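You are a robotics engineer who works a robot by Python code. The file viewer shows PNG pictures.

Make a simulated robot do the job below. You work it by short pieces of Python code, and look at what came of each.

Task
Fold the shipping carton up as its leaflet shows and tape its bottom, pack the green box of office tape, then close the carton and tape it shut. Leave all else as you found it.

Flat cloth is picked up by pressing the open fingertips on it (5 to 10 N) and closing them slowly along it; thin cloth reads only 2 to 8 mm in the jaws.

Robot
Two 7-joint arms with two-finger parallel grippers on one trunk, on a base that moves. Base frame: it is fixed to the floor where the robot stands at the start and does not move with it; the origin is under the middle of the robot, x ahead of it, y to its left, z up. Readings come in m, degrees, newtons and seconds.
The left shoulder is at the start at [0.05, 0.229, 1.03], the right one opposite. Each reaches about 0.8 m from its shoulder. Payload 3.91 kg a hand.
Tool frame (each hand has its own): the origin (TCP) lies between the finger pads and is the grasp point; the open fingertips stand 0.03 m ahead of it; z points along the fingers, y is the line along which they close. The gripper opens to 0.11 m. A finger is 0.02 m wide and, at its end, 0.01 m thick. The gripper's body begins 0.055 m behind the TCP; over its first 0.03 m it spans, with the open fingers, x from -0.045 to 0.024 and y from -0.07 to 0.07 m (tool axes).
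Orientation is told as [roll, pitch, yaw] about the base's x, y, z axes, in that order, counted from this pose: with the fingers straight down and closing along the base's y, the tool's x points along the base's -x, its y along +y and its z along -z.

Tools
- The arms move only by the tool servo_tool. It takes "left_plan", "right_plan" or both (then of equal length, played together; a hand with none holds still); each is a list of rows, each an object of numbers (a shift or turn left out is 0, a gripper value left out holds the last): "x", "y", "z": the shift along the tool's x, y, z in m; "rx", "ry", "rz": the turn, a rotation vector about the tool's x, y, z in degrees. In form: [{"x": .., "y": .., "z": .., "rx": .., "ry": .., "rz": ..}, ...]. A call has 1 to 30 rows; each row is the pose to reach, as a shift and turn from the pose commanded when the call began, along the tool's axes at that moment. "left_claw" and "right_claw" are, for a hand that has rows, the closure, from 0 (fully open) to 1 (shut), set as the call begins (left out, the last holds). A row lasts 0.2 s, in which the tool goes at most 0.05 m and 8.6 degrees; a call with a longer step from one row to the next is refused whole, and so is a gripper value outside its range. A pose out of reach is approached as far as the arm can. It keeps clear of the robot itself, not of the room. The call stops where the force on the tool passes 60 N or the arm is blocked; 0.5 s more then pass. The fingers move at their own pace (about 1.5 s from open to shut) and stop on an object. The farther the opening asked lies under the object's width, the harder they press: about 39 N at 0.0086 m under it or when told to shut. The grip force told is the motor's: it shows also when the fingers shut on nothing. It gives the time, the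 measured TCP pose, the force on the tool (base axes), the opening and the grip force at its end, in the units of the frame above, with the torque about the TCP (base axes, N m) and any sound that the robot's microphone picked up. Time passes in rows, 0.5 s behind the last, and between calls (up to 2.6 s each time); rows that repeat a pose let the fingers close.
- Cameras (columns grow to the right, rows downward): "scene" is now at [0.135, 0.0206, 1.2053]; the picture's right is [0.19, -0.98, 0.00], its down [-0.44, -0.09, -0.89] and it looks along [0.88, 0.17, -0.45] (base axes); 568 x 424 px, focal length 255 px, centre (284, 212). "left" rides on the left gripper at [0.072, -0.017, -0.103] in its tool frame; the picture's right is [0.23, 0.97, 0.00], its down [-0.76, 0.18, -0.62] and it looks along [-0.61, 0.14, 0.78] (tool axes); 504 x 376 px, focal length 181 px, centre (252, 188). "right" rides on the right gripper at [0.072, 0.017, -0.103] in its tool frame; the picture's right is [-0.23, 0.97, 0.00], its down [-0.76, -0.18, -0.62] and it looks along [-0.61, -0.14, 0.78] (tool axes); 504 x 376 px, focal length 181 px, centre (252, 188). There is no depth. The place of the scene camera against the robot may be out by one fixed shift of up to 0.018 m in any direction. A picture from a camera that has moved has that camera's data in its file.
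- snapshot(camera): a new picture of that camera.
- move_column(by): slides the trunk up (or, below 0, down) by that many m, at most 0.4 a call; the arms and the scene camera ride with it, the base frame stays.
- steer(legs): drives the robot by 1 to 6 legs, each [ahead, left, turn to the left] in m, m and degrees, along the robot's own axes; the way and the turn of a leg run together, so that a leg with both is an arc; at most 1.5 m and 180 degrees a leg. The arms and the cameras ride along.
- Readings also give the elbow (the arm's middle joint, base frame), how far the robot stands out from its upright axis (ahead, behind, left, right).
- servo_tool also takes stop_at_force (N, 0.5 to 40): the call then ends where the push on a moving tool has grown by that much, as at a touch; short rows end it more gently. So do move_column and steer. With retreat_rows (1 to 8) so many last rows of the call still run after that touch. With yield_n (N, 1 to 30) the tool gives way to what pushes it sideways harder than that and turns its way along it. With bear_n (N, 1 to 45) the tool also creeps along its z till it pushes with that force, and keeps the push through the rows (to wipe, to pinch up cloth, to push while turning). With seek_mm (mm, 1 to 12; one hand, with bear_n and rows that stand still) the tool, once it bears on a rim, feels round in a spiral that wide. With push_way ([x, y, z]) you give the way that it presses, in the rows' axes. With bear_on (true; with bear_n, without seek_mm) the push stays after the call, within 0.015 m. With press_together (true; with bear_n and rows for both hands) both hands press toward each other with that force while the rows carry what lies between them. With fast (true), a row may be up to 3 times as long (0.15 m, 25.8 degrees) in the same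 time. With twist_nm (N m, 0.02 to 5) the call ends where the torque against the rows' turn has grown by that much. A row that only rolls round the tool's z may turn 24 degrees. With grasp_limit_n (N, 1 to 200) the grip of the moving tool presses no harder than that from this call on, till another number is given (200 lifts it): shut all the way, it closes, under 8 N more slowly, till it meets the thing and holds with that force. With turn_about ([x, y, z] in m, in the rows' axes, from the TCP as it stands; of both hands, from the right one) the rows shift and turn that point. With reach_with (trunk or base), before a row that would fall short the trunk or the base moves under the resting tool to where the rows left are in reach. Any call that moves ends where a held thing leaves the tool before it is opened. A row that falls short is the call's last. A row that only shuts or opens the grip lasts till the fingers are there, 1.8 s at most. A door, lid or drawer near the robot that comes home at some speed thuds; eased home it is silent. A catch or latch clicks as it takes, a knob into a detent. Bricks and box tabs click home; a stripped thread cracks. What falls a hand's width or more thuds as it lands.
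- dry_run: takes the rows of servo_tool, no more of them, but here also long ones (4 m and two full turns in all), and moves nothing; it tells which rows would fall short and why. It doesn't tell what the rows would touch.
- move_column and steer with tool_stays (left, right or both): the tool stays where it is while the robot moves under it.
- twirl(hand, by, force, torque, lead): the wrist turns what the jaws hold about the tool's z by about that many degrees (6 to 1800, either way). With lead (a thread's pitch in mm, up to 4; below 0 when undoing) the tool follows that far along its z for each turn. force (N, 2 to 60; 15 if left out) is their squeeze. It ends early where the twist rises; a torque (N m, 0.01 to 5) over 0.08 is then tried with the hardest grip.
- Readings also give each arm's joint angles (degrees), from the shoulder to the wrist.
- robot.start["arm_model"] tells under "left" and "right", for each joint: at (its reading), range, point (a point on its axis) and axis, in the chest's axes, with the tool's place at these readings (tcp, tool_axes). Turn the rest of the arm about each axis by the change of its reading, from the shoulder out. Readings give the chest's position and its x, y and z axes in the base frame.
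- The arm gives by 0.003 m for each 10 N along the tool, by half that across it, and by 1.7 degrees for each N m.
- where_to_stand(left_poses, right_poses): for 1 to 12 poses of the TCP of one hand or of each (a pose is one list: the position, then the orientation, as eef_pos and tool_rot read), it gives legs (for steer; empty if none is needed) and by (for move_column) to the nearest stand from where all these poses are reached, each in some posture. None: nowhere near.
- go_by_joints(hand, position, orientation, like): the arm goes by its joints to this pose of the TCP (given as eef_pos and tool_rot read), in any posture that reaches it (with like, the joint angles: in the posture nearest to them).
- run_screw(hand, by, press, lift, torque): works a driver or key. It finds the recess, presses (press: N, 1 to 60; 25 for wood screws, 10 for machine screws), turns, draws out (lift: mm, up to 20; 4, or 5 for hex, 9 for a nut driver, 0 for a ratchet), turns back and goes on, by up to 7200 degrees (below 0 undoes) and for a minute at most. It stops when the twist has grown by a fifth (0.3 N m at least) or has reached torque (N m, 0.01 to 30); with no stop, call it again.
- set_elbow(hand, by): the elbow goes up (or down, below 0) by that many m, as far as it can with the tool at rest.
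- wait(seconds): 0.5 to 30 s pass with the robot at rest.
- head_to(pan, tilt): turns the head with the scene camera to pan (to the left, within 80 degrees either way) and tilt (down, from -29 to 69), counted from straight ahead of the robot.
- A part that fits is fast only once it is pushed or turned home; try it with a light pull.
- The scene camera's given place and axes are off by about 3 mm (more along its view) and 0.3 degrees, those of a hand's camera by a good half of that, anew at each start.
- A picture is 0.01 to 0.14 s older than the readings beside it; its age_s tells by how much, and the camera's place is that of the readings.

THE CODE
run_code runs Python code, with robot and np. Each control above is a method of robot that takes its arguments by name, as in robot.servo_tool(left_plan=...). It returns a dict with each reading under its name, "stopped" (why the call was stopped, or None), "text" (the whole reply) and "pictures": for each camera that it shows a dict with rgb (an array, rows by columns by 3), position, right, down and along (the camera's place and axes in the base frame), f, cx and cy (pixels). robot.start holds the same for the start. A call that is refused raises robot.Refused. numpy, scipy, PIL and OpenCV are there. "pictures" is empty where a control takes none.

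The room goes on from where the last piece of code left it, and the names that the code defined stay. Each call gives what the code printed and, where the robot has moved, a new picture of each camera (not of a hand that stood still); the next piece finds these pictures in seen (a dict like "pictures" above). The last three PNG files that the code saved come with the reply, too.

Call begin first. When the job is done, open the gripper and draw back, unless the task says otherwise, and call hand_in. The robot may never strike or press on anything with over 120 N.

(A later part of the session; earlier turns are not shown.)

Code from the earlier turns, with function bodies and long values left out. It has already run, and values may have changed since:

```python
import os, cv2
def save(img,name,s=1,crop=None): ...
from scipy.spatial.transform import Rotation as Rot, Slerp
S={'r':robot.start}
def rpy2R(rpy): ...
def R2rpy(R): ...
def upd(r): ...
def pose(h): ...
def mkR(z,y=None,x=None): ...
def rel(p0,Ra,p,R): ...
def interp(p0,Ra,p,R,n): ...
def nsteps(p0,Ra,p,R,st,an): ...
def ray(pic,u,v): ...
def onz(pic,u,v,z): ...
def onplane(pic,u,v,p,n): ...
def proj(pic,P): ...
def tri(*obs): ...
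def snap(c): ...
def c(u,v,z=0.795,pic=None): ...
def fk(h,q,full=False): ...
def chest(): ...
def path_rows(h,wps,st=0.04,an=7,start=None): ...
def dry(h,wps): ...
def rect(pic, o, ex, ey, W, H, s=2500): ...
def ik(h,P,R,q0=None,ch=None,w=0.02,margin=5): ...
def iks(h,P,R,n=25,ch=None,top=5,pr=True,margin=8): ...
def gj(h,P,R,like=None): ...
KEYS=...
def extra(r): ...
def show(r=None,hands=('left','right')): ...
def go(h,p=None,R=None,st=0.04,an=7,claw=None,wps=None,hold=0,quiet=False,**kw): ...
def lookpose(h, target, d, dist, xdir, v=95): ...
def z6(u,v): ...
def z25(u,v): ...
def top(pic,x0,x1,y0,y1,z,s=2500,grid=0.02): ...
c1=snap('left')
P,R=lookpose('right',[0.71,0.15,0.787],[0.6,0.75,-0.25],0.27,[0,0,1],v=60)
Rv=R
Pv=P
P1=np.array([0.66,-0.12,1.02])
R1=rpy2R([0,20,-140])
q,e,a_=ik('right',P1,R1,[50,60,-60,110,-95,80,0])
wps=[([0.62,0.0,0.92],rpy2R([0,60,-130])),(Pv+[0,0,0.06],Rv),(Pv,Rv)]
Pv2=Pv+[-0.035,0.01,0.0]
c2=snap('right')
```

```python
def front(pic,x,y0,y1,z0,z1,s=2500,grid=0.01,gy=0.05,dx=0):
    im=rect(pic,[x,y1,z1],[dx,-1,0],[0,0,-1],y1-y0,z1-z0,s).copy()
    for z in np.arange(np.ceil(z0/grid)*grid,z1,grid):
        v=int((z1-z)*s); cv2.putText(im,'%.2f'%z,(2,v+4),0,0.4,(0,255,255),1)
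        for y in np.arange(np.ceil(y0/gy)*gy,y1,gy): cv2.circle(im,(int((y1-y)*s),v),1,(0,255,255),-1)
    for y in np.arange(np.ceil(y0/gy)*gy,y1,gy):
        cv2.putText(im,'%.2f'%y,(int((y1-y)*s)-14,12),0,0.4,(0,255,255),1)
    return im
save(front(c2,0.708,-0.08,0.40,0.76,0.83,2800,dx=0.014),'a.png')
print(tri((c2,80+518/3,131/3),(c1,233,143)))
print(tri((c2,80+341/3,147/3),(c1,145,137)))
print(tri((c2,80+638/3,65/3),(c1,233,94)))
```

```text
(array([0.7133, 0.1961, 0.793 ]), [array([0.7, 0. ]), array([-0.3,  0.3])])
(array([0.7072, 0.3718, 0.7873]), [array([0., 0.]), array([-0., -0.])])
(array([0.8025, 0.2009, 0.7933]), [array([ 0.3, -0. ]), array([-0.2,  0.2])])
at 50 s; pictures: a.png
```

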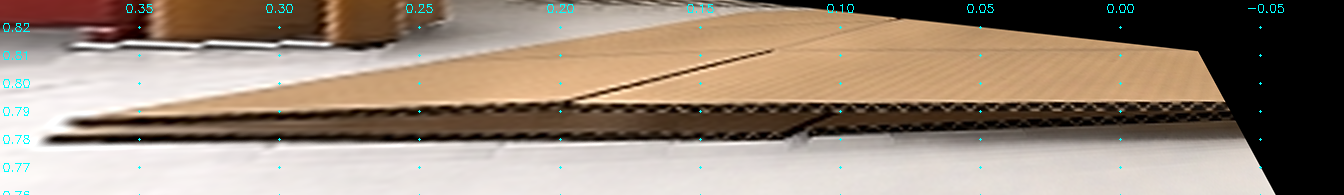

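```python
r=go('right',wps=[(Pv2+[0,0,0.10],Rv),([0.62,-0.02,0.95],rpy2R([0,50,-130])),([0.68,-0.10,1.0],rpy2R([0,0,-100]))])
def claw_for(gap): return float(np.clip(1-gap/0.11,0,1))
Rl=rpy2R([0,0,91])
r=go('left',wps=[([0.80,0.40,0.98],rpy2R([0,0,120])),([0.848,0.355,0.88],Rl)],claw=claw_for(0.06))
r=go('left',[0.848,0.355,0.835],Rl)
r=go('left',[0.848,0.355,0.808],Rl,st=0.002,stop_at_force=3)
```

```text
t 54.2 stopped: None ["right joints allow a turn about the tool's z of: [200.0, -140.0]"]
  right [0.6788, -0.0975, 1.0027] [0.4, -0.3, -99.6] F [-0.9, 0.2, -0.1] T [-0.01, 0.02, 0.01] gap 0.0001 gf 26.6 q [73, 47, -60, 105, -98, 109, -34] elb [0.4726, -0.2916, 1.0962]
t 57.4 stopped: None ["left joints allow a turn about the tool's z of: [120.0, -240.0]"]
  left [0.8484, 0.3555, 0.8794] [0.3, 0.0, 91.2] F [0.0, -0.3, -0.7] T [-0.03, -0.01, 0.03] gap 0.0597 gf 0.1 q [72, 35, -75, 71, -105, 90, -48] elb [0.6065, 0.5358, 1.0786]
t 58.1 stopped: None ["left joints allow a turn about the tool's z of: [120.0, -240.0]"]
  left [0.8474, 0.353, 0.8359] [-0.2, 0.1, 90.7] F [-0.2, -0.5, -0.5] T [0.01, 0.04, 0.0] gap 0.0597 gf 0.0 q [68, 34, -76, 68, -107, 84, -49] elb [0.6058, 0.5287, 1.0586]
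t 60.8 stopped: stopped in row 11 (left hand): the force on the tool changed by as much as was asked; the commanded pose now lies on the row's line, as far along as the tool got ["left joints allow a turn about the tool's z of: [120.0, -230.0]", "stopped in row 11 (left hand): the force on the tool changed by as much as was asked; the commanded pose now lies on the row's line, as far along as the tool got"]
  left [0.8461, 0.3556, 0.8181] [-0.2, 0.1, 90.7] F [-0.4, 0.6, 0.9] T [0.01, -0.01, 0.01] gap 0.0597 gf 0.5 q [67, 34, -77, 66, -108, 82, -50] elb [0.6042, 0.5283, 1.0525]
at 61 s; pictures: scene, right, left
```

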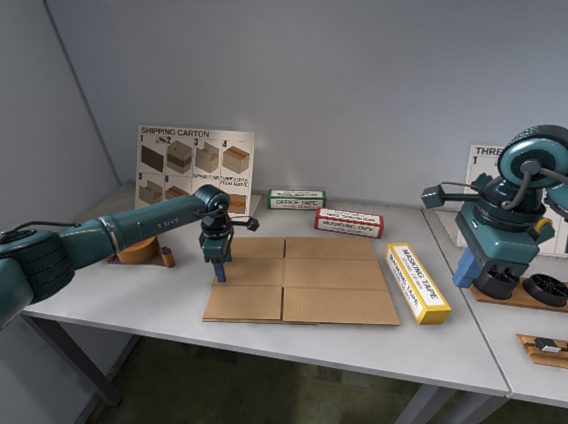

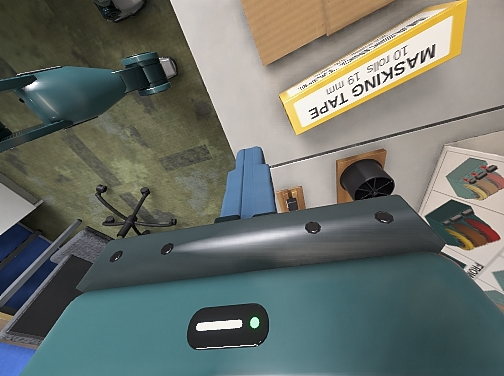

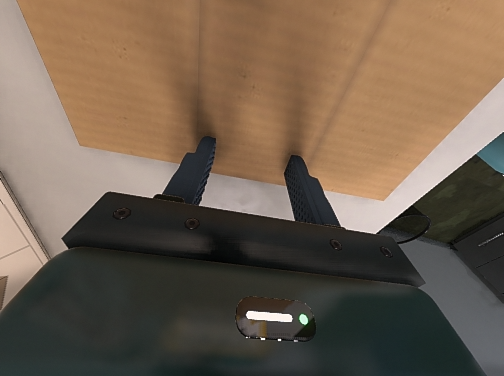

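```python
p,R=pose('left')
r=go('left',wps=[(p,R),(p,R),(p+[-0.005,0.04,0],R),(p+[-0.045,0.055,0],rpy2R([0,0,83]))],st=0.006,an=1,bear_n=10,hold=1)
```

```text
t 64.7 stopped: None ["left joints allow a turn about the tool's z of: [110.0, -230.0]"]
  left [0.8039, 0.4104, 0.8171] [-0.4, 0.6, 83.8] F [3.7, -1.4, 8.9] T [-0.14, -0.04, 0.18] gap 0.0593 gf 0.0 q [64, 47, -77, 81, -106, 81, -56] elb [0.5642, 0.588, 1.0601]
at 65 s; pictures: scene, left
```

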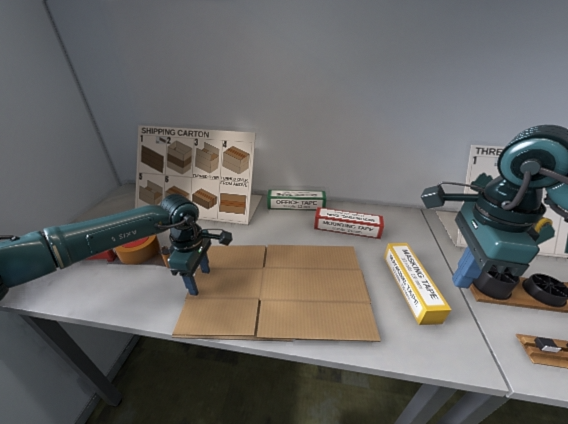

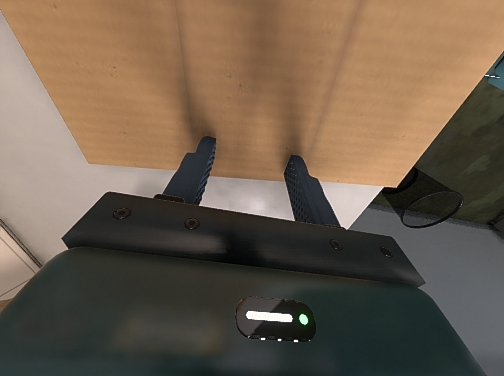

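```python
CMD={}
def sync(*hs):
    for h in hs or ('left','right'): CMD[h]=pose(h)
def settle(t=0.5,pr=False):
    r=upd(robot.wait(seconds=t))
    if pr: show(r)
    return r
def run(paths,claws=None,quiet=False,**kw):
    # paths: {hand:[(p,R),...]} absolute rows of equal length
    hs=list(paths); n=len(paths[hs[0]]); i=0
    while i<n:
        a={}
        for h in hs:
            p0,Ra=CMD[h]; a[h+'_plan']=[rel(p0,Ra,p,R) for p,R in paths[h][i:i+30]]
            if claws and claws.get(h) is not None: a[h+'_claw']=float(claws[h])
        r=upd(robot.servo_tool(**a,**kw))
        bad=r['stopped'] or 'out of reach' in r['text']
        if bad or any(k in kw for k in('bear_n','yield_n','press_together')): sync(*hs)
        else:
            for h in hs: CMD[h]=(np.array(paths[h][min(i+30,n)-1][0],float),paths[h][min(i+30,n)-1][1])
        if bad: quiet=False; break
        i+=30
    if not quiet:
        show(r,hs)
        for h in hs:
            d=pose(h)[0]-CMD[h][0]
            if np.linalg.norm(d)>0.0015: print('   off cmd',h,np.round(d*1000,1))
    return r
def go(h,p=None,R=None,st=0.04,an=7,claw=None,wps=None,hold=0,**kw):
    if wps is None: wps=[(CMD[h][0] if p is None else p, CMD[h][1] if R is None else R)]
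    ps=path_rows(h,wps,st,an,CMD[h]); ps+=[ps[-1]]*hold
    return run({h:ps},{h:claw},**kw)
def go2(wl,wr,st=0.04,an=7,cl=None,cr=None,hold=0,**kw):
    L=[];Rr=[];a=CMD['left'];b=CMD['right']
    for (pl,Rl),(pr,Rr_) in zip(wl,wr):
        n=max(nsteps(*a,pl,Rl,st,an),nsteps(*b,pr,Rr_,st,an))
        L+=interp(*a,pl,Rl,n); Rr+=interp(*b,pr,Rr_,n); a=(np.array(pl,float),Rl); b=(np.array(pr,float),Rr_)
    L+=[L[-1]]*hold; Rr+=[Rr[-1]]*hold
    return run({'left':L,'right':Rr},{'left':cl,'right':cr},**kw)
def gj(h,P,R,like=None):
    a=dict(hand=h,position=[float(v) for v in P],orientation=[float(v) for v in R2rpy(R)])
    if like is not None: a['like']=[float(v) for v in like]
    r=upd(robot.go_by_joints(**a)); show(r,(h,)); CMD[h]=(np.array(P,float),R); return r
def dry(h,wps):
    p0,Ra=CMD[h]; r=robot.dry_run(**{h+'_plan':[rel(p0,Ra,p,R) for p,R in wps]}); print(r['text']); return r
def extra(r): return [l for l in r['text'].split('\n') if l.strip() and not l.startswith(KEYS) and 'joints allow a turn' not in l and l!=r.get('stopped')]
sync()
r=go('left',CMD['left'][0]+[0,0,0.03])
r=go2([([0.79,0.47,0.93],rpy2R([0,0,90]))],[([0.80,-0.06,0.93],rpy2R([0,0,-90]))],cr=claw_for(0.05),cl=claw_for(0.05))
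settle(); sync()
a1=snap('left'); a2=snap('right')
save(top(a1,0.64,0.98,0.25,0.5,0.787,2500),'a.png'); save(top(a2,0.64,0.98,-0.1,0.15,0.793,2500),'b.png')
```

```text
t 65.2 stopped: None []
  left [0.8018, 0.4114, 0.8415] [0.3, 0.2, 83.4] F [-0.2, -0.2, -0.3] T [0.03, 0.0, -0.03] gap 0.0594 gf 0.1 q [66, 48, -76, 83, -105, 84, -56] elb [0.5662, 0.5937, 1.0647]
   off cmd left [-2.1  1.  -5.6]
t 66.5 stopped: None []
  left [0.7891, 0.47, 0.925] [0.4, -0.6, 89.6] F [0.1, 0.0, -0.5] T [-0.01, -0.02, 0.01] gap 0.0505 gf 0.1 q [72, 58, -72, 90, -100, 94, -53] elb [0.5411, 0.6311, 1.1003]
  right [0.7991, -0.0592, 0.9298] [-0.6, -0.2, -90.0] F [-0.3, 0.2, -0.7] T [0.0, -0.04, 0.02] gap 0.0502 gf 0.0 q [78, 28, -75, 71, -103, 96, -56] elb [0.5409, -0.2074, 1.0973]
   off cmd left [-0.9  0.  -5. ]
at 67 s; pictures: scene, right, left, a.png, b.png
```

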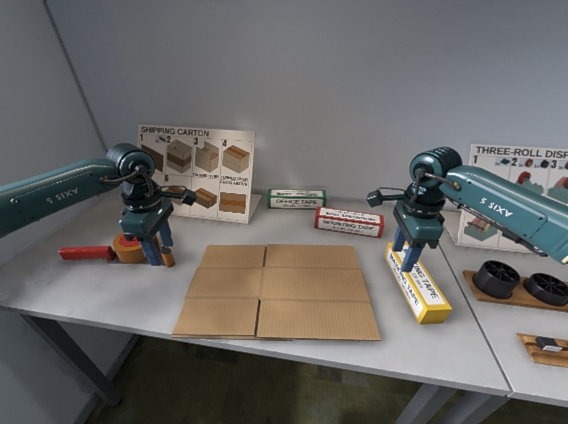

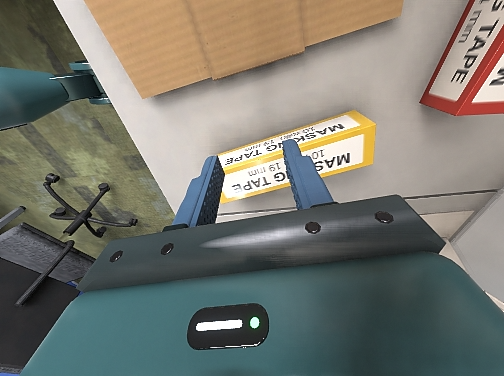

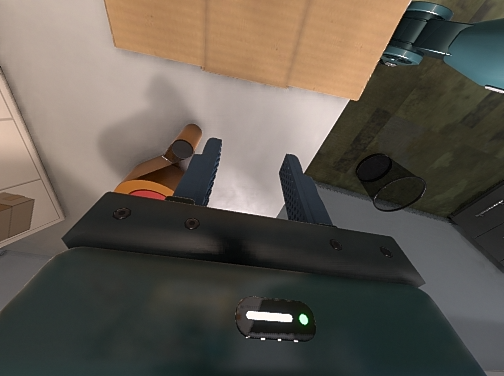

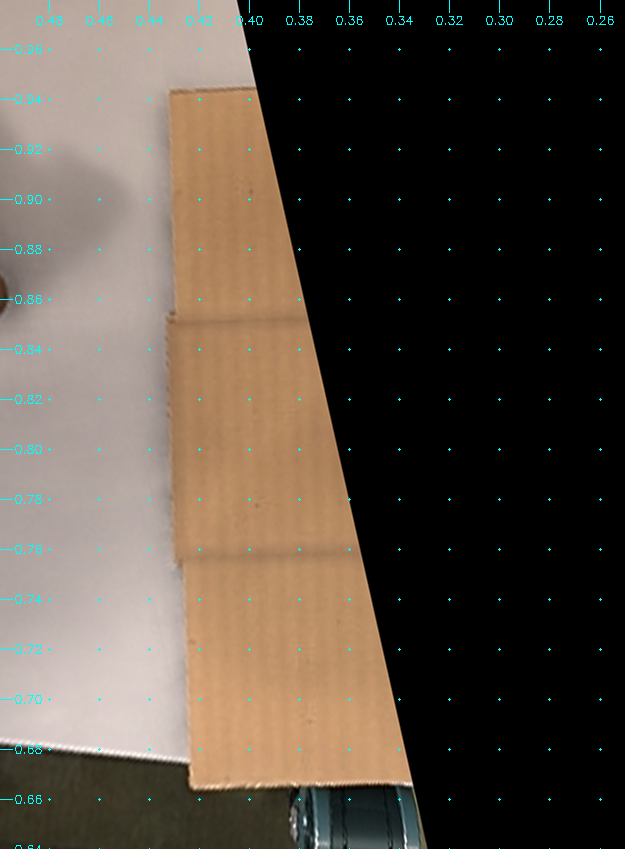

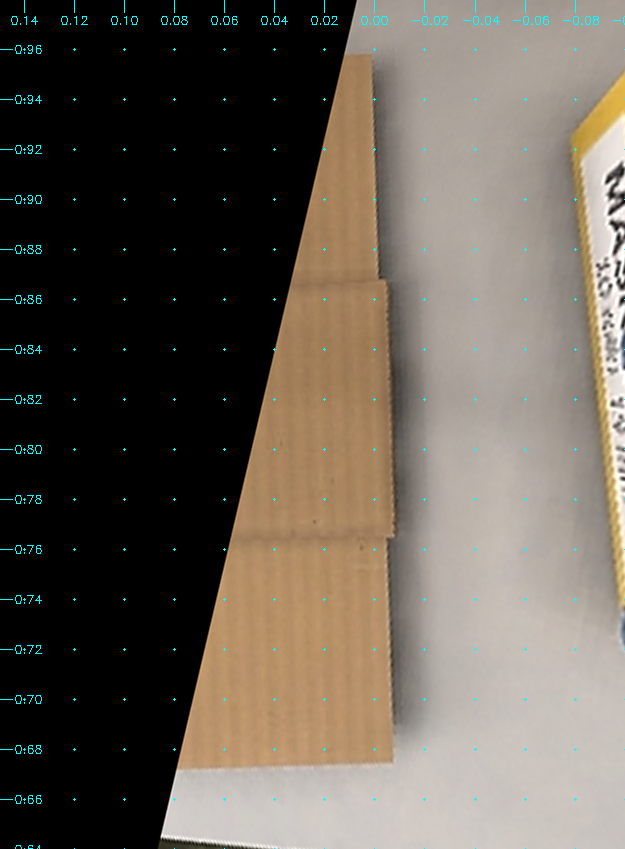

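```python
ac=np.radians(1.7); cx=np.array([np.cos(ac),np.sin(ac),0]); cy=np.array([-np.sin(ac),np.cos(ac),0])
EL=np.array([0.804,0.4315,0]); ER=np.array([0.816,-0.007,0])
Rl=rpy2R([0,0,91.7]); Rr=rpy2R([0,0,-88.3])
r=go2([(EL+0.018*cy+[0,0,0.90],Rl),(EL+0.018*cy+[0,0,0.822],Rl)],[(ER-0.018*cy+[0,0,0.90],Rr),(ER-0.018*cy+[0,0,0.822],Rr)],st=0.025,hold=2)
r=go('left',EL+0.018*cy+[0,0,0.805],st=0.0015,stop_at_force=2.5)
r=go('right',ER-0.018*cy+[0,0,0.805],st=0.0015,stop_at_force=2.5)
```

```text
t 68.6 stopped: None ['left_mean force: [0.5, 0.05, 0.01]', 'right_mean force: [0.07, -0.15, -0.16]']
  left [0.8052, 0.4493, 0.8223] [0.0, -0.1, 91.5] F [-0.2, 0.6, 0.2] T [-0.02, -0.01, -0.01] gap 0.0505 gf 0.1 q [64, 51, -75, 81, -105, 82, -52] elb [0.5533, 0.6087, 1.0637]
  right [0.8166, -0.0265, 0.8219] [0.2, -0.1, -88.2] F [-0.5, 0.2, -0.5] T [-0.01, 0.03, -0.03] gap 0.0502 gf 0.1 q [70, 19, -79, 58, -108, 84, -60] elb [0.5535, -0.1681, 1.0487]
   off cmd left [ 1.7 -0.2  0.3]
   off cmd right [ 0.1 -1.5 -0.1]
t 71.5 stopped: stopped in row 12 (left hand): the force on the tool changed by as much as was asked; the commanded pose now lies on the row's line, as far along as the tool got []
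  left [0.804, 0.4482, 0.811] [0.0, 0.0, 91.5] F [0.7, -0.6, 0.0] T [-0.01, 0.01, -0.01] gap 0.0505 gf 0.1 q [62, 50, -75, 80, -106, 80, -53] elb [0.5545, 0.6075, 1.0555]
t 74.2 stopped: stopped in row 11 (right hand): the force on the tool changed by as much as was asked; the commanded pose now lies on the row's line, as far along as the tool got []
  right [0.8169, -0.0272, 0.81] [0.1, -0.1, -88.3] F [-0.4, 0.0, 0.8] T [-0.02, -0.02, -0.01] gap 0.0502 gf 0.2 q [69, 18, -80, 56, -109, 82, -61] elb [0.5541, -0.1636, 1.0483]
at 74 s; pictures: scene, right, left
```

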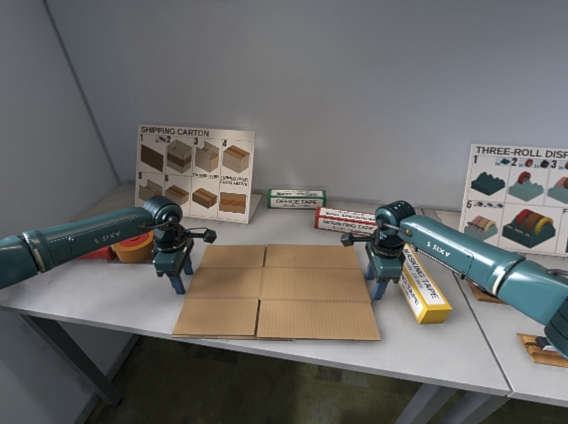

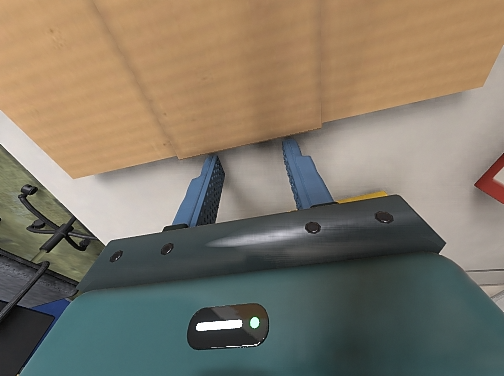

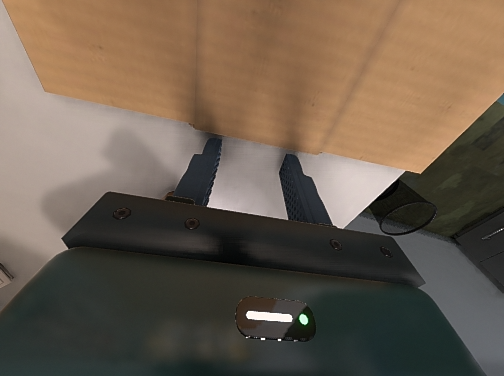

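```python
r=go('right',CMD['right'][0]+[0,0,0.002])
r=go('right',CMD['right'][0]+0.03*cy,st=0.001,stop_at_force=8)
settle(pr=True)
```

```text
t 74.8 stopped: None []
  right [0.8176, -0.0265, 0.8126] [0.2, -0.1, -88.2] F [0.3, 0.4, 0.1] T [0.02, 0.0, 0.01] gap 0.0502 gf 0.0 q [69, 18, -80, 57, -109, 82, -61] elb [0.5542, -0.1657, 1.0498]
t 80.6 stopped: stopped in row 26 (right hand): the force on the tool changed by as much as was asked; the commanded pose now lies on the row's line, as far along as the tool got []
  right [0.816, -0.0055, 0.8118] [0.1, -0.2, -88.3] F [-0.4, -0.3, -0.5] T [-0.07, 0.02, 0.01] gap 0.0502 gf 0.0 q [70, 16, -80, 57, -109, 83, -58] elb [0.559, -0.1547, 1.048]
t 81.1 stopped: None ['left_mean force: [0.12, 1.61, 0.25]', 'right_mean force: [-0.09, -0.76, -0.24]']
  left [0.8057, 0.4543, 0.8096] [-0.1, -0.7, 91.7] F [-0.1, 1.1, 0.4] T [0.03, 0.02, -0.02] gap 0.0505 gf 0.0 q [63, 50, -76, 80, -106, 80, -53] elb [0.5543, 0.6036, 1.0588]
  right [0.816, -0.0056, 0.8118] [0.1, -0.1, -88.3] F [0.1, 0.0, -0.2] T [-0.02, -0.02, 0.0] gap 0.0502 gf 0.1 q [70, 16, -80, 57, -109, 83, -58] elb [0.5555, -0.1509, 1.0503]
at 81 s; pictures: scene, right, left
```

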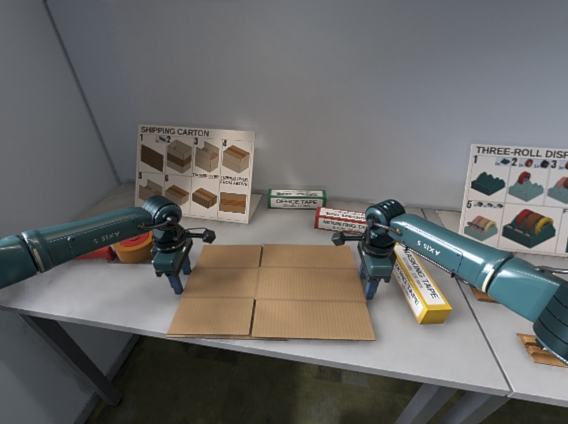

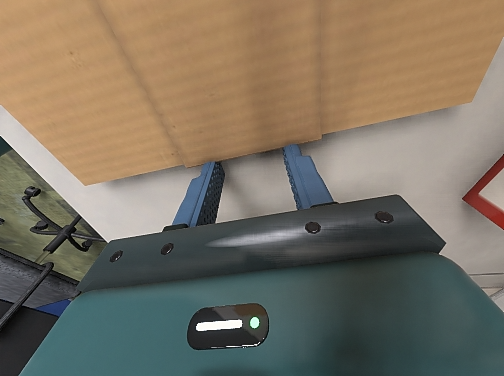

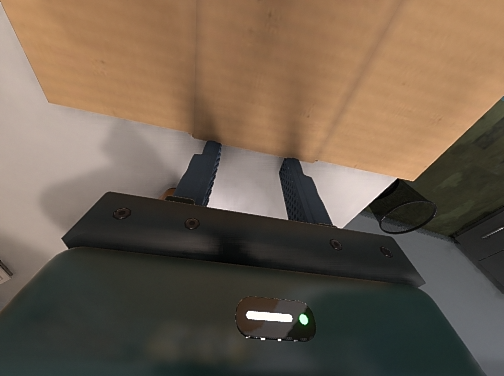

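```python
sync()
PR0=CMD['right'][0].copy(); PL0=CMD['left'][0].copy()
W=0.175
def arcR(th,d): 
    t=np.radians(th); t0=np.radians(2)
    return PR0+cy*(W*(np.cos(t0)-np.cos(t))+d)+np.array([0,0,W*(np.sin(t)-np.sin(t0))])
r=go('right',arcR(2,0.003),st=0.001,hold=3); settle(pr=True)
r=go('right',wps=[(arcR(t,0.003),Rr) for t in (3,4,5,6)],st=0.0016,hold=3); settle(pr=True)
```

```text
t 82.3 stopped: None ['left_mean force: [-0.01, 3.48, 0.33]', 'right_mean force: [0.02, -3.87, 0.31]']
  right [0.8154, -0.0051, 0.8123] [0.1, -0.5, -88.2] F [0.0, -3.9, 0.1] T [-0.12, 0.0, 0.03] gap 0.0502 gf 0.2 q [70, 16, -80, 57, -109, 83, -58] elb [0.5561, -0.1514, 1.0466]
   off cmd right [-0.5 -2.5  0.5]
t 82.8 stopped: None ['left_mean force: [0.09, 2.93, 0.59]', 'right_mean force: [0.14, -4.19, 0.52]']
  left [0.8046, 0.4529, 0.8112] [-0.1, -0.9, 91.7] F [0.0, 3.1, 0.4] T [0.06, 0.03, 0.01] gap 0.0505 gf 0.1 q [63, 51, -76, 80, -106, 81, -53] elb [0.5543, 0.6036, 1.0588]
  right [0.8154, -0.0051, 0.8123] [0.1, -0.5, -88.2] F [0.4, -4.1, 0.6] T [-0.09, 0.0, 0.04] gap 0.0502 gf 0.3 q [70, 16, -80, 57, -109, 83, -58] elb [0.5561, -0.1514, 1.0466]
t 85.1 stopped: None ['left_mean force: [0.02, 3.7, 0.3]', 'right_mean force: [-0.04, -3.44, -0.57]']
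  right [0.8161, -0.0047, 0.824] [0.1, -0.4, -88.2] F [-0.3, -3.5, -1.0] T [-0.09, 0.0, 0.07] gap 0.0502 gf 0.4 q [71, 16, -80, 58, -108, 84, -58] elb [0.5575, -0.154, 1.0518]
   off cmd right [ 0.2 -3.   0. ]
t 85.6 stopped: None ['left_mean force: [-0.18, 3.45, 0.36]', 'right_mean force: [0.4, -3.56, -0.41]']
  left [0.8047, 0.4533, 0.8113] [-0.1, -1.0, 91.8] F [-1.0, 3.7, -0.1] T [0.06, -0.01, -0.03] gap 0.0505 gf 0.1 q [63, 51, -76, 80, -106, 81, -53] elb [0.5557, 0.6065, 1.058]
  right [0.8161, -0.0048, 0.8241] [0.1, -0.4, -88.2] F [0.9, -3.2, -0.7] T [-0.1, 0.0, 0.05] gap 0.0502 gf 0.6 q [71, 16, -80, 58, -108, 84, -58] elb [0.5575, -0.154, 1.0518]
at 86 s; pictures: scene, right
```

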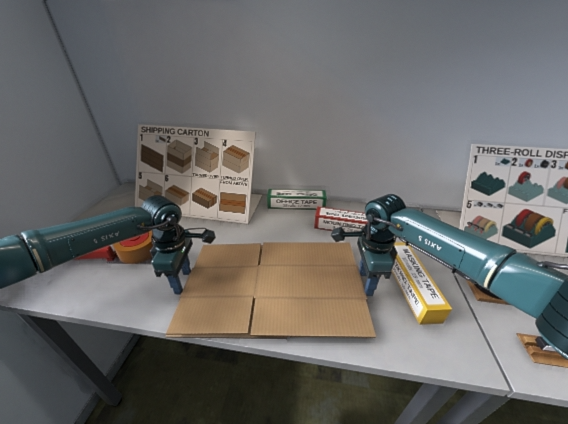

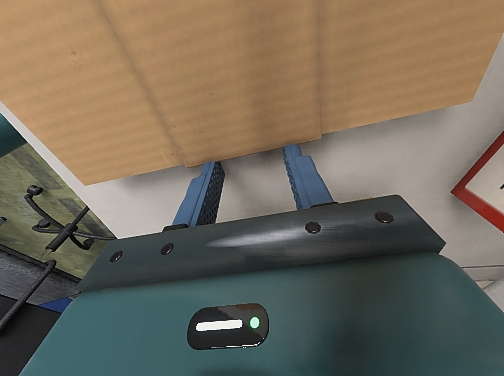

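```python
for d in (0.006,0.009,0.012):
    r=go('right',arcR(7,d),st=0.001,hold=3)
save(snap('scene'),'a.png',4,(140,200,420,360))
```

```text
t 87.3 stopped: None ['left_mean force: [0.08, 6.2, 0.37]', 'right_mean force: [-0.02, -6.88, -0.21]']
  right [0.8167, -0.0031, 0.826] [0.1, -0.7, -88.5] F [0.5, -6.7, -0.2] T [-0.2, -0.05, 0.09] gap 0.0502 gf 0.6 q [71, 16, -80, 58, -109, 84, -57] elb [0.5578, -0.1514, 1.0553]
   off cmd right [ 0.9 -4.7 -1. ]
t 88.8 stopped: None ['left_mean force: [-0.09, 7.83, 0.94]', 'right_mean force: [0.39, -8.94, 0.42]']
  right [0.8158, -0.001, 0.8276] [0.1, -0.8, -88.4] F [0.1, -9.0, 0.3] T [-0.21, -0.03, 0.09] gap 0.0502 gf 0.0 q [71, 16, -80, 58, -109, 84, -57] elb [0.5578, -0.1514, 1.0553]
   off cmd right [ 0.1 -5.6  0.6]
t 90.3 stopped: None ['left_mean force: [-0.24, 10.29, 0.92]', 'right_mean force: [0.08, -11.75, -0.03]']
  right [0.8155, -0.0002, 0.8283] [0.1, -1.0, -88.4] F [-0.2, -12.4, 0.9] T [-0.29, 0.0, 0.14] gap 0.0502 gf 0.1 q [71, 16, -80, 58, -109, 85, -57] elb [0.5599, -0.1505, 1.052]
   off cmd right [-0.1 -7.8  1.3]
at 90 s; pictures: scene, right, left, a.png
```

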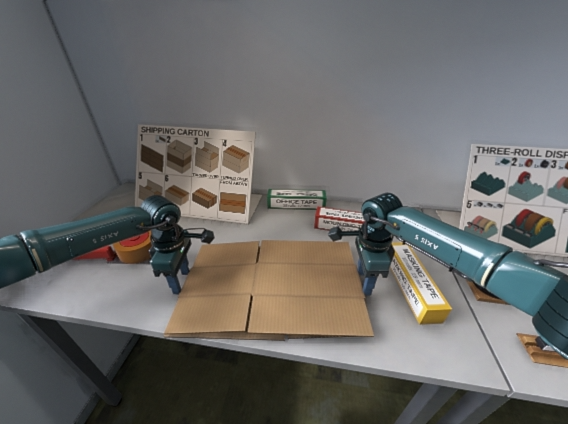

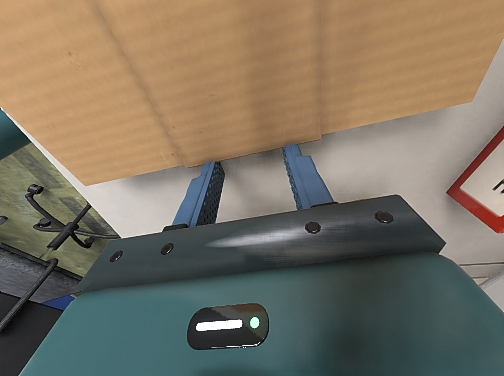

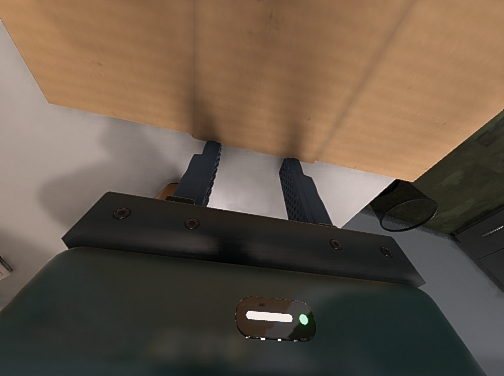

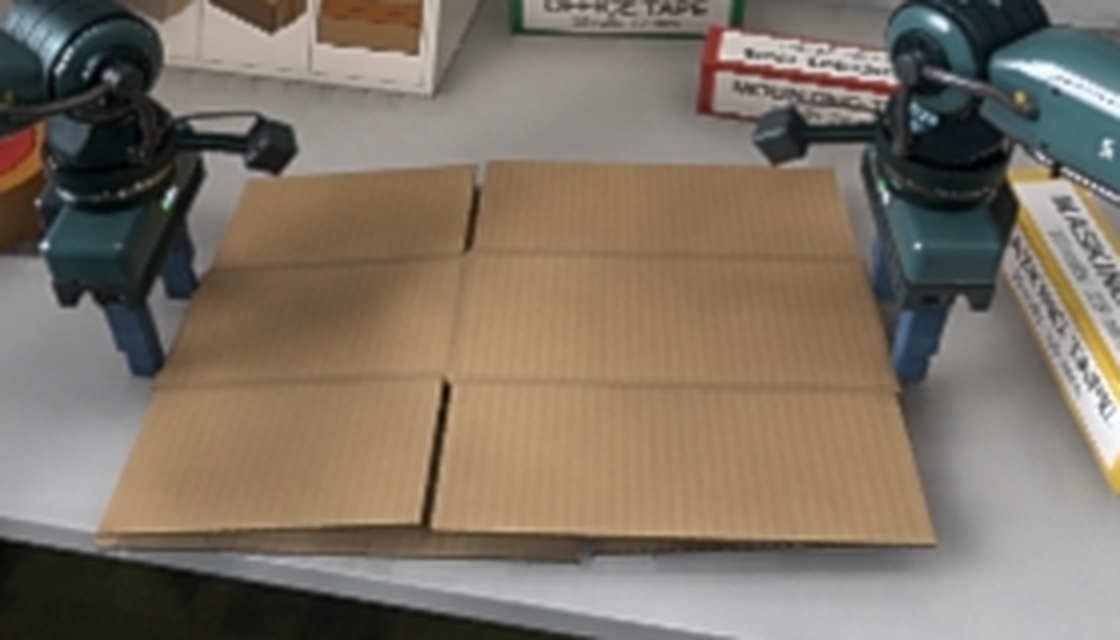

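```python
r=go('right',wps=[(arcR(t,0.012-0.003*(t-7)/13),Rr) for t in np.arange(8,20.1,1)],st=0.004,hold=3)
r=go('right',wps=[(arcR(t,0.009-0.002*(t-20)/20),Rr) for t in np.arange(21,40.1,1)],st=0.004,hold=3)
save(snap('scene'),'a.png',4,(140,170,420,360))
```

```text
t 93.6 stopped: None ['left_mean force: [-0.18, 10.43, 0.82]', 'right_mean force: [-0.21, -10.45, 1.53]']
  right [0.8165, 0.0072, 0.8663] [0.1, -0.9, -88.4] F [-0.1, -10.0, 1.4] T [-0.28, -0.04, 0.15] gap 0.0502 gf 0.3 q [74, 16, -79, 61, -107, 89, -55] elb [0.5646, -0.1536, 1.0718]
   off cmd right [ 1.1 -6.6  0.8]
t 98.3 stopped: None ['left_mean force: [0.14, 10.38, 0.54]', 'right_mean force: [-0.39, -10.14, 5.33]']
  right [0.8151, 0.0379, 0.9213] [0.1, -0.8, -88.4] F [-0.9, -10.0, 5.5] T [-0.22, 0.05, 0.12] gap 0.0502 gf 0.0 q [79, 13, -77, 62, -105, 94, -52] elb [0.5736, -0.1384, 1.0948]
   off cmd right [ 0.5 -4.3  3.1]
at 98 s; pictures: scene, right, a.png
```

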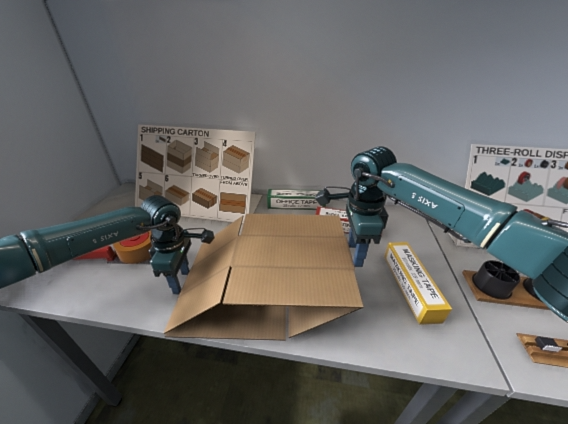

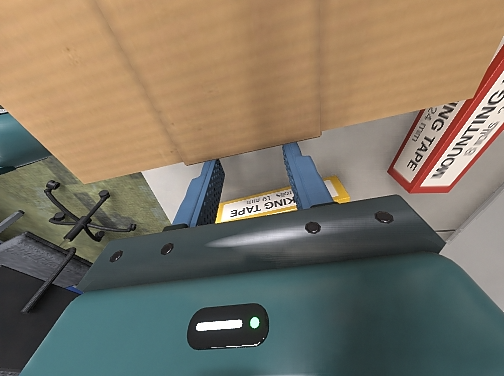

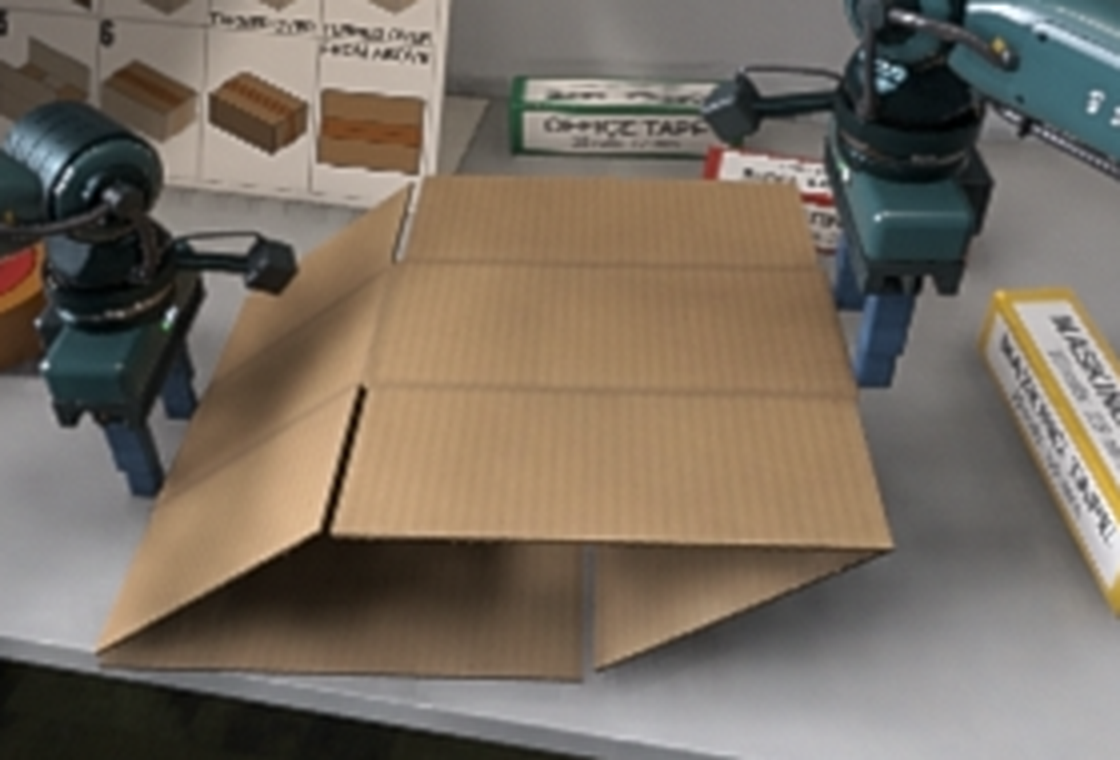

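```python
def tang(th):
    F=np.array(eval([l for l in S['r']['text'].split('\n') if l.startswith('right_mean force')][0].split(':')[1])); t=np.radians(th)
    return -(F@cy*np.sin(t)+F[2]*np.cos(t))*W
for t in (36,30,24):
    r=go('right',arcR(t,0.005),st=0.004,hold=5); print(t,'torque',tang(t))
```

```text
t 100.2 stopped: None ['left_mean force: [-0.18, 9.01, 0.4]', 'right_mean force: [0.32, -7.06, 3.55]']
  right [0.8161, 0.0283, 0.91] [0.0, -0.5, -88.4] F [0.0, -7.9, 3.5] T [-0.22, 0.03, 0.1] gap 0.0502 gf 0.7 q [78, 15, -78, 63, -105, 93, -52] elb [0.5711, -0.1479, 1.0912]
   off cmd right [ 1.2 -4.4  1.4]
36 torque 0.22426373137333752
t 102.3 stopped: None ['left_mean force: [-0.29, 8.14, 0.44]', 'right_mean force: [-0.31, -7.84, 3.21]']
  right [0.8146, 0.0172, 0.8944] [0.0, -0.6, -88.4] F [0.2, -8.0, 3.9] T [-0.19, -0.02, 0.07] gap 0.0502 gf 0.0 q [77, 16, -78, 63, -106, 91, -53] elb [0.5699, -0.1522, 1.0873]
   off cmd right [-0.6 -5.5  1.2]
30 torque 0.19840359659518025
t 104.4 stopped: None ['left_mean force: [-0.28, 7.43, 0.37]', 'right_mean force: [0.56, -7.36, 2.21]']
  right [0.8153, 0.0106, 0.8783] [0.0, -0.6, -88.4] F [0.7, -6.9, 1.2] T [-0.17, 0.04, 0.03] gap 0.0502 gf 0.2 q [75, 16, -79, 62, -106, 90, -54] elb [0.5638, -0.1539, 1.0749]
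   off cmd right [-0.1 -3.8  1.4]
24 torque 0.17151501362390276
at 104 s; pictures: scene, right
```

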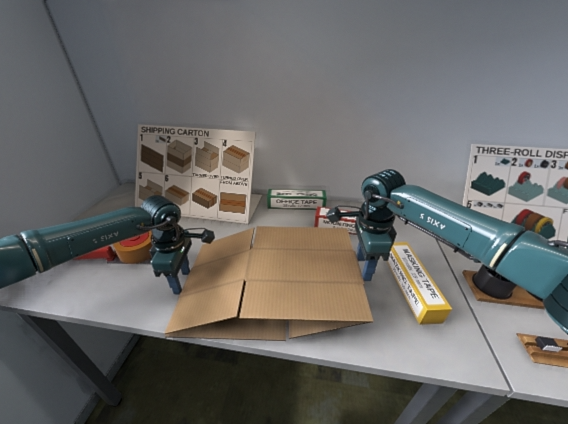

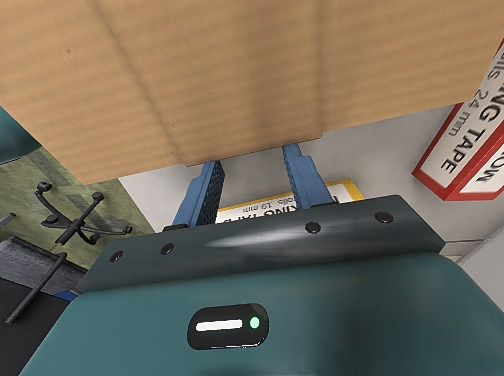

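```python
r=go('right',wps=[(arcR(t,0.006),Rr) for t in np.arange(26,45.1,2)]+[(arcR(45,0.006),Rr)],st=0.007)
sh=-0.07*cy-0.02*cx
r=go2([(CMD['left'][0]+sh,CMD['left'][1])],[(CMD['right'][0]+sh,CMD['right'][1])],st=0.006,hold=3)
PR0=PR0+sh; PL0=PL0+sh
A0=PL0-0.010*cy; A0[2]=0.780   # outer face of left fold at table
def leanL(th,al):
    a=np.radians(al); t=np.radians(th)
    R=Rot.from_rotvec(-cx*a).as_matrix()@Rl
    h=0.018*np.sin(a)+0.001+max(0,(0.047*np.sin(a)-0.085*np.cos(a)-0.009*np.sin(a)+0.004))
    C=A0+[0,0,h]-cy*max(0,h-0.006)/np.tan(t)
    return C-0.03*R[:,2]-0.0095*R[:,0],R
for th,al in ((45,0),(45,10),(60,28),(75,43),(90,58),(110,70)):
    p,R=leanL(th,al); print(th,al,p,R[:,2])
dry('left',[leanL(*x) for x in((45,10),(60,28),(75,43),(90,58),(110,70))])
dry('right',[(arcR(t,0.004),Rr) for t in (60,75,90,110,130)])
```

```text
t 107.0 stopped: None []
  right [0.8155, 0.0473, 0.9325] [0.0, -0.6, -88.4] F [-0.3, -8.9, 5.4] T [-0.17, 0.07, 0.09] gap 0.0502 gf 0.1 q [80, 12, -77, 62, -104, 95, -50] elb [0.5776, -0.1346, 1.1024]
   off cmd right [ 1.2 -4.2  3.1]
t 110.3 stopped: None ['left_mean force: [0.12, 4.61, -1.51]', 'right_mean force: [-0.08, -3.97, 2.17]']
  left [0.7868, 0.3836, 0.8115] [0.0, -1.0, 91.8] F [-0.1, 5.1, -1.1] T [0.14, 0.0, -0.04] gap 0.0505 gf 0.1 q [63, 45, -77, 86, -109, 83, -42] elb [0.5705, 0.5837, 1.0477]
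  right [0.7975, -0.021, 0.9297] [0.2, -0.1, -88.3] F [-0.1, -4.1, 1.5] T [-0.05, 0.01, 0.06] gap 0.0502 gf 0.2 q [79, 24, -77, 72, -103, 95, -52] elb [0.5518, -0.1921, 1.0975]
   off cmd left [-1.  -0.1  1.9]
   off cmd right [ 1.1 -2.   0.3]
45 0 [0.7878 0.3832 0.811 ] [ 0.  0. -1.]
45 10 [0.7877 0.3883 0.812 ] [ 0.0052 -0.1736 -0.9848]
60 28 [0.7875 0.3942 0.8115] [ 0.0139 -0.4693 -0.8829]
75 43 [0.7873 0.3992 0.8087] [ 0.0202 -0.6817 -0.7314]
90 58 [0.7872 0.4042 0.8041] [ 0.0252 -0.8477 -0.5299]
110 70 [0.7869 0.4134 0.8099] [ 0.0279 -0.9393 -0.342 ]
every row is in reach
every row is in reach
at 110 s; pictures: scene, right, left
```

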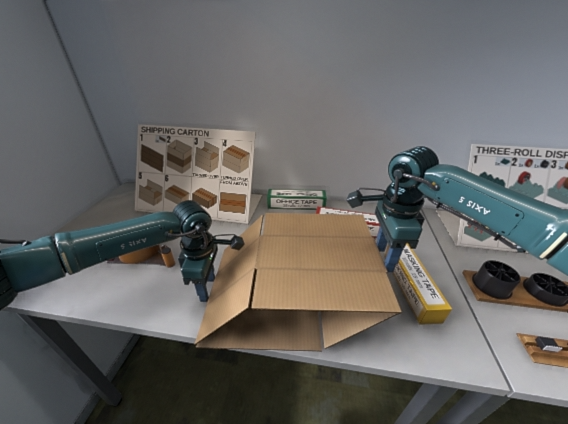

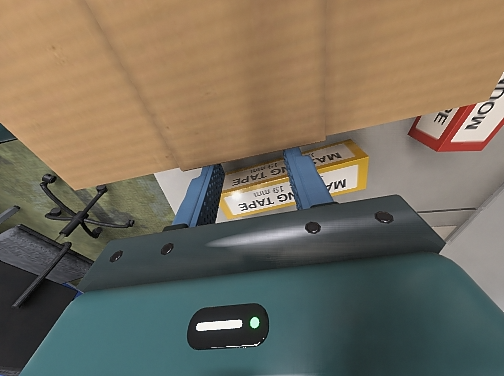

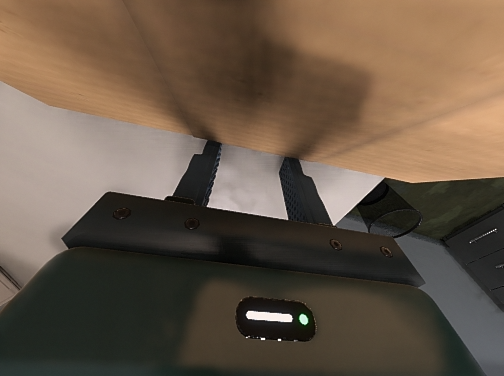

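```python
def alpha(th): return np.interp(th,[45,50,60,75,90,110,135],[0,15,28,43,58,70,76])
def open_to(t0,t1,d,step=2.5,**kw):
    ts=np.linspace(t0,t1,int(abs(t1-t0)/step)+1)[1:]
    def aR(t):
        return PR0+cy*(W*(np.cos(np.radians(2))-np.cos(np.radians(t)))+d*np.cos(np.radians(min(t,90))))+np.array([0,0,W*(np.sin(np.radians(t))-np.sin(np.radians(2)))-0.002])
    return go2([leanL(t,alpha(t)) for t in ts],[(aR(t),Rr) for t in ts],st=0.009,an=3,hold=3,**kw)
r=open_to(45,65,0.006); print(tang(65))
r=open_to(65,90,0.006); print(tang(90))
```

```text
t 114.2 stopped: None ['left_mean force: [-0.42, 2.12, -1.47]', 'right_mean force: [0.38, -1.57, 0.46]']
  left [0.7876, 0.3943, 0.8101] [0.2, 32.9, 91.7] F [0.0, 2.8, -1.5] T [0.06, 0.04, -0.01] gap 0.0505 gf 0.1 q [50, 54, -63, 81, -80, 65, -68] elb [0.5192, 0.626, 1.0332]
  right [0.7947, 0.0262, 0.9625] [0.1, 0.0, -88.3] F [0.1, -1.9, 0.5] T [-0.02, -0.02, 0.02] gap 0.0502 gf 0.1 q [82, 18, -76, 71, -101, 98, -48] elb [0.5672, -0.1648, 1.1143]
   off cmd left [ 0.2 -1.5 -0.7]
0.21666566478217694
t 117.1 stopped: None ['left_mean force: [-0.05, 1.31, -1.35]', 'right_mean force: [0.41, -1.1, -0.01]']
  left [0.7865, 0.403, 0.8046] [0.0, 58.1, 91.9] F [-0.3, 0.7, -1.3] T [0.03, -0.03, -0.05] gap 0.0505 gf 0.0 q [38, 51, -50, 67, -54, 68, -96] elb [0.4981, 0.6204, 0.9988]
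  right [0.7928, 0.0988, 0.9808] [0.2, -0.1, -88.3] F [0.0, -0.8, 0.0] T [-0.01, -0.01, -0.02] gap 0.0502 gf 0.6 q [83, 8, -75, 67, -102, 100, -42] elb [0.5828, -0.1176, 1.1192]
   off cmd right [-0.1  0.1  2.1]
0.1945438260860881
at 117 s; pictures: scene, right, left
```

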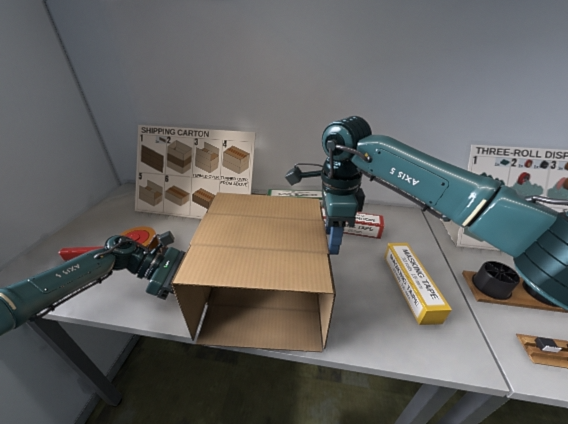

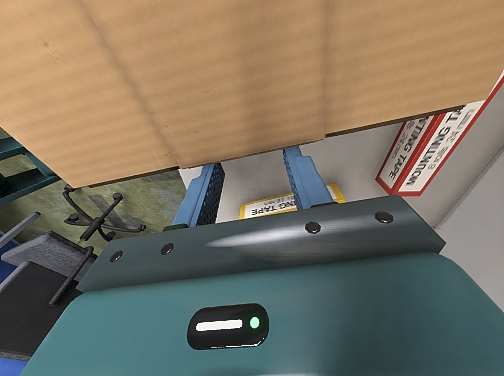

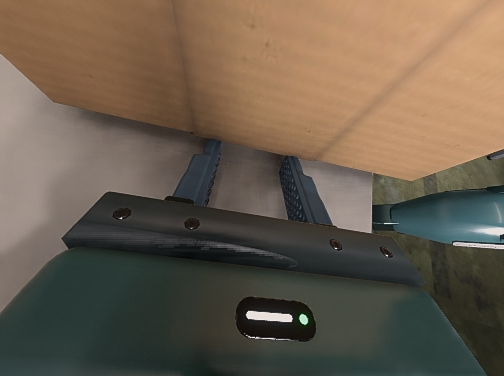

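```python
r=open_to(90,110,0.0); print(tang(110))
save(snap('scene'),'a.png',3,(100,130,420,380))
def aR(t): return PR0+cy*(W*(np.cos(np.radians(2))-np.cos(np.radians(t))))+np.array([0,0,W*(np.sin(np.radians(t))-np.sin(np.radians(2)))-0.002])
for t in (100,90,80):
    r=go('right',aR(t),st=0.006,hold=4); print(t,tang(t))
save(snap('scene'),'b.png',3,(100,130,420,380))
```

```text
t 119.4 stopped: None ['left_mean force: [-0.23, 1.09, -1.61]', 'right_mean force: [-0.04, -0.98, 0.3]']
  left [0.7863, 0.4123, 0.8103] [0.1, 70.0, 91.9] F [-0.2, 0.9, -1.3] T [0.06, -0.04, 0.01] gap 0.0505 gf 0.0 q [35, 48, -45, 57, -45, 76, -105] elb [0.4983, 0.6079, 0.9789]
  right [0.7907, 0.1584, 0.969] [0.0, -0.1, -88.3] F [0.8, -1.1, -0.5] T [-0.04, 0.02, -0.01] gap 0.0502 gf 0.1 q [83, -1, -76, 60, -103, 98, -40] elb [0.593, -0.0606, 1.1198]
0.1788472701868637
t 121.5 stopped: None ['left_mean force: [0.06, 0.57, -0.63]', 'right_mean force: [-0.01, -0.94, 0.12]']
  right [0.7909, 0.1282, 0.9768] [0.0, -0.1, -88.3] F [-0.2, 0.1, -0.1] T [-0.03, 0.0, 0.03] gap 0.0502 gf 0.1 q [84, 4, -76, 63, -102, 99, -41] elb [0.5891, -0.0883, 1.1197]
   off cmd right [-1.1 -0.8  0.8]
100 0.1655250568480074
t 123.6 stopped: None ['left_mean force: [0.06, 0.35, -0.91]', 'right_mean force: [0.03, -0.12, -0.1]']
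  right [0.7915, 0.0973, 0.9796] [0.0, 0.0, -88.3] F [-0.8, -1.1, -1.1] T [0.0, 0.01, -0.01] gap 0.0502 gf 0.1 q [84, 8, -75, 67, -102, 100, -42] elb [0.5837, -0.1147, 1.1221]
   off cmd right [-1.4 -1.4  0.9]
90 0.021146504843953893
t 125.7 stopped: None ['left_mean force: [-0.05, 0.21, -0.54]', 'right_mean force: [0.07, -0.16, 0.04]']
  right [0.7944, 0.0681, 0.9766] [0.0, 0.0, -88.3] F [0.6, 0.0, 0.9] T [0.0, 0.0, -0.03] gap 0.0502 gf 0.0 q [83, 13, -75, 69, -101, 100, -44] elb [0.5788, -0.1367, 1.1197]
80 0.026704833604929454
at 126 s; pictures: scene, right, left, a.png, b.png
```

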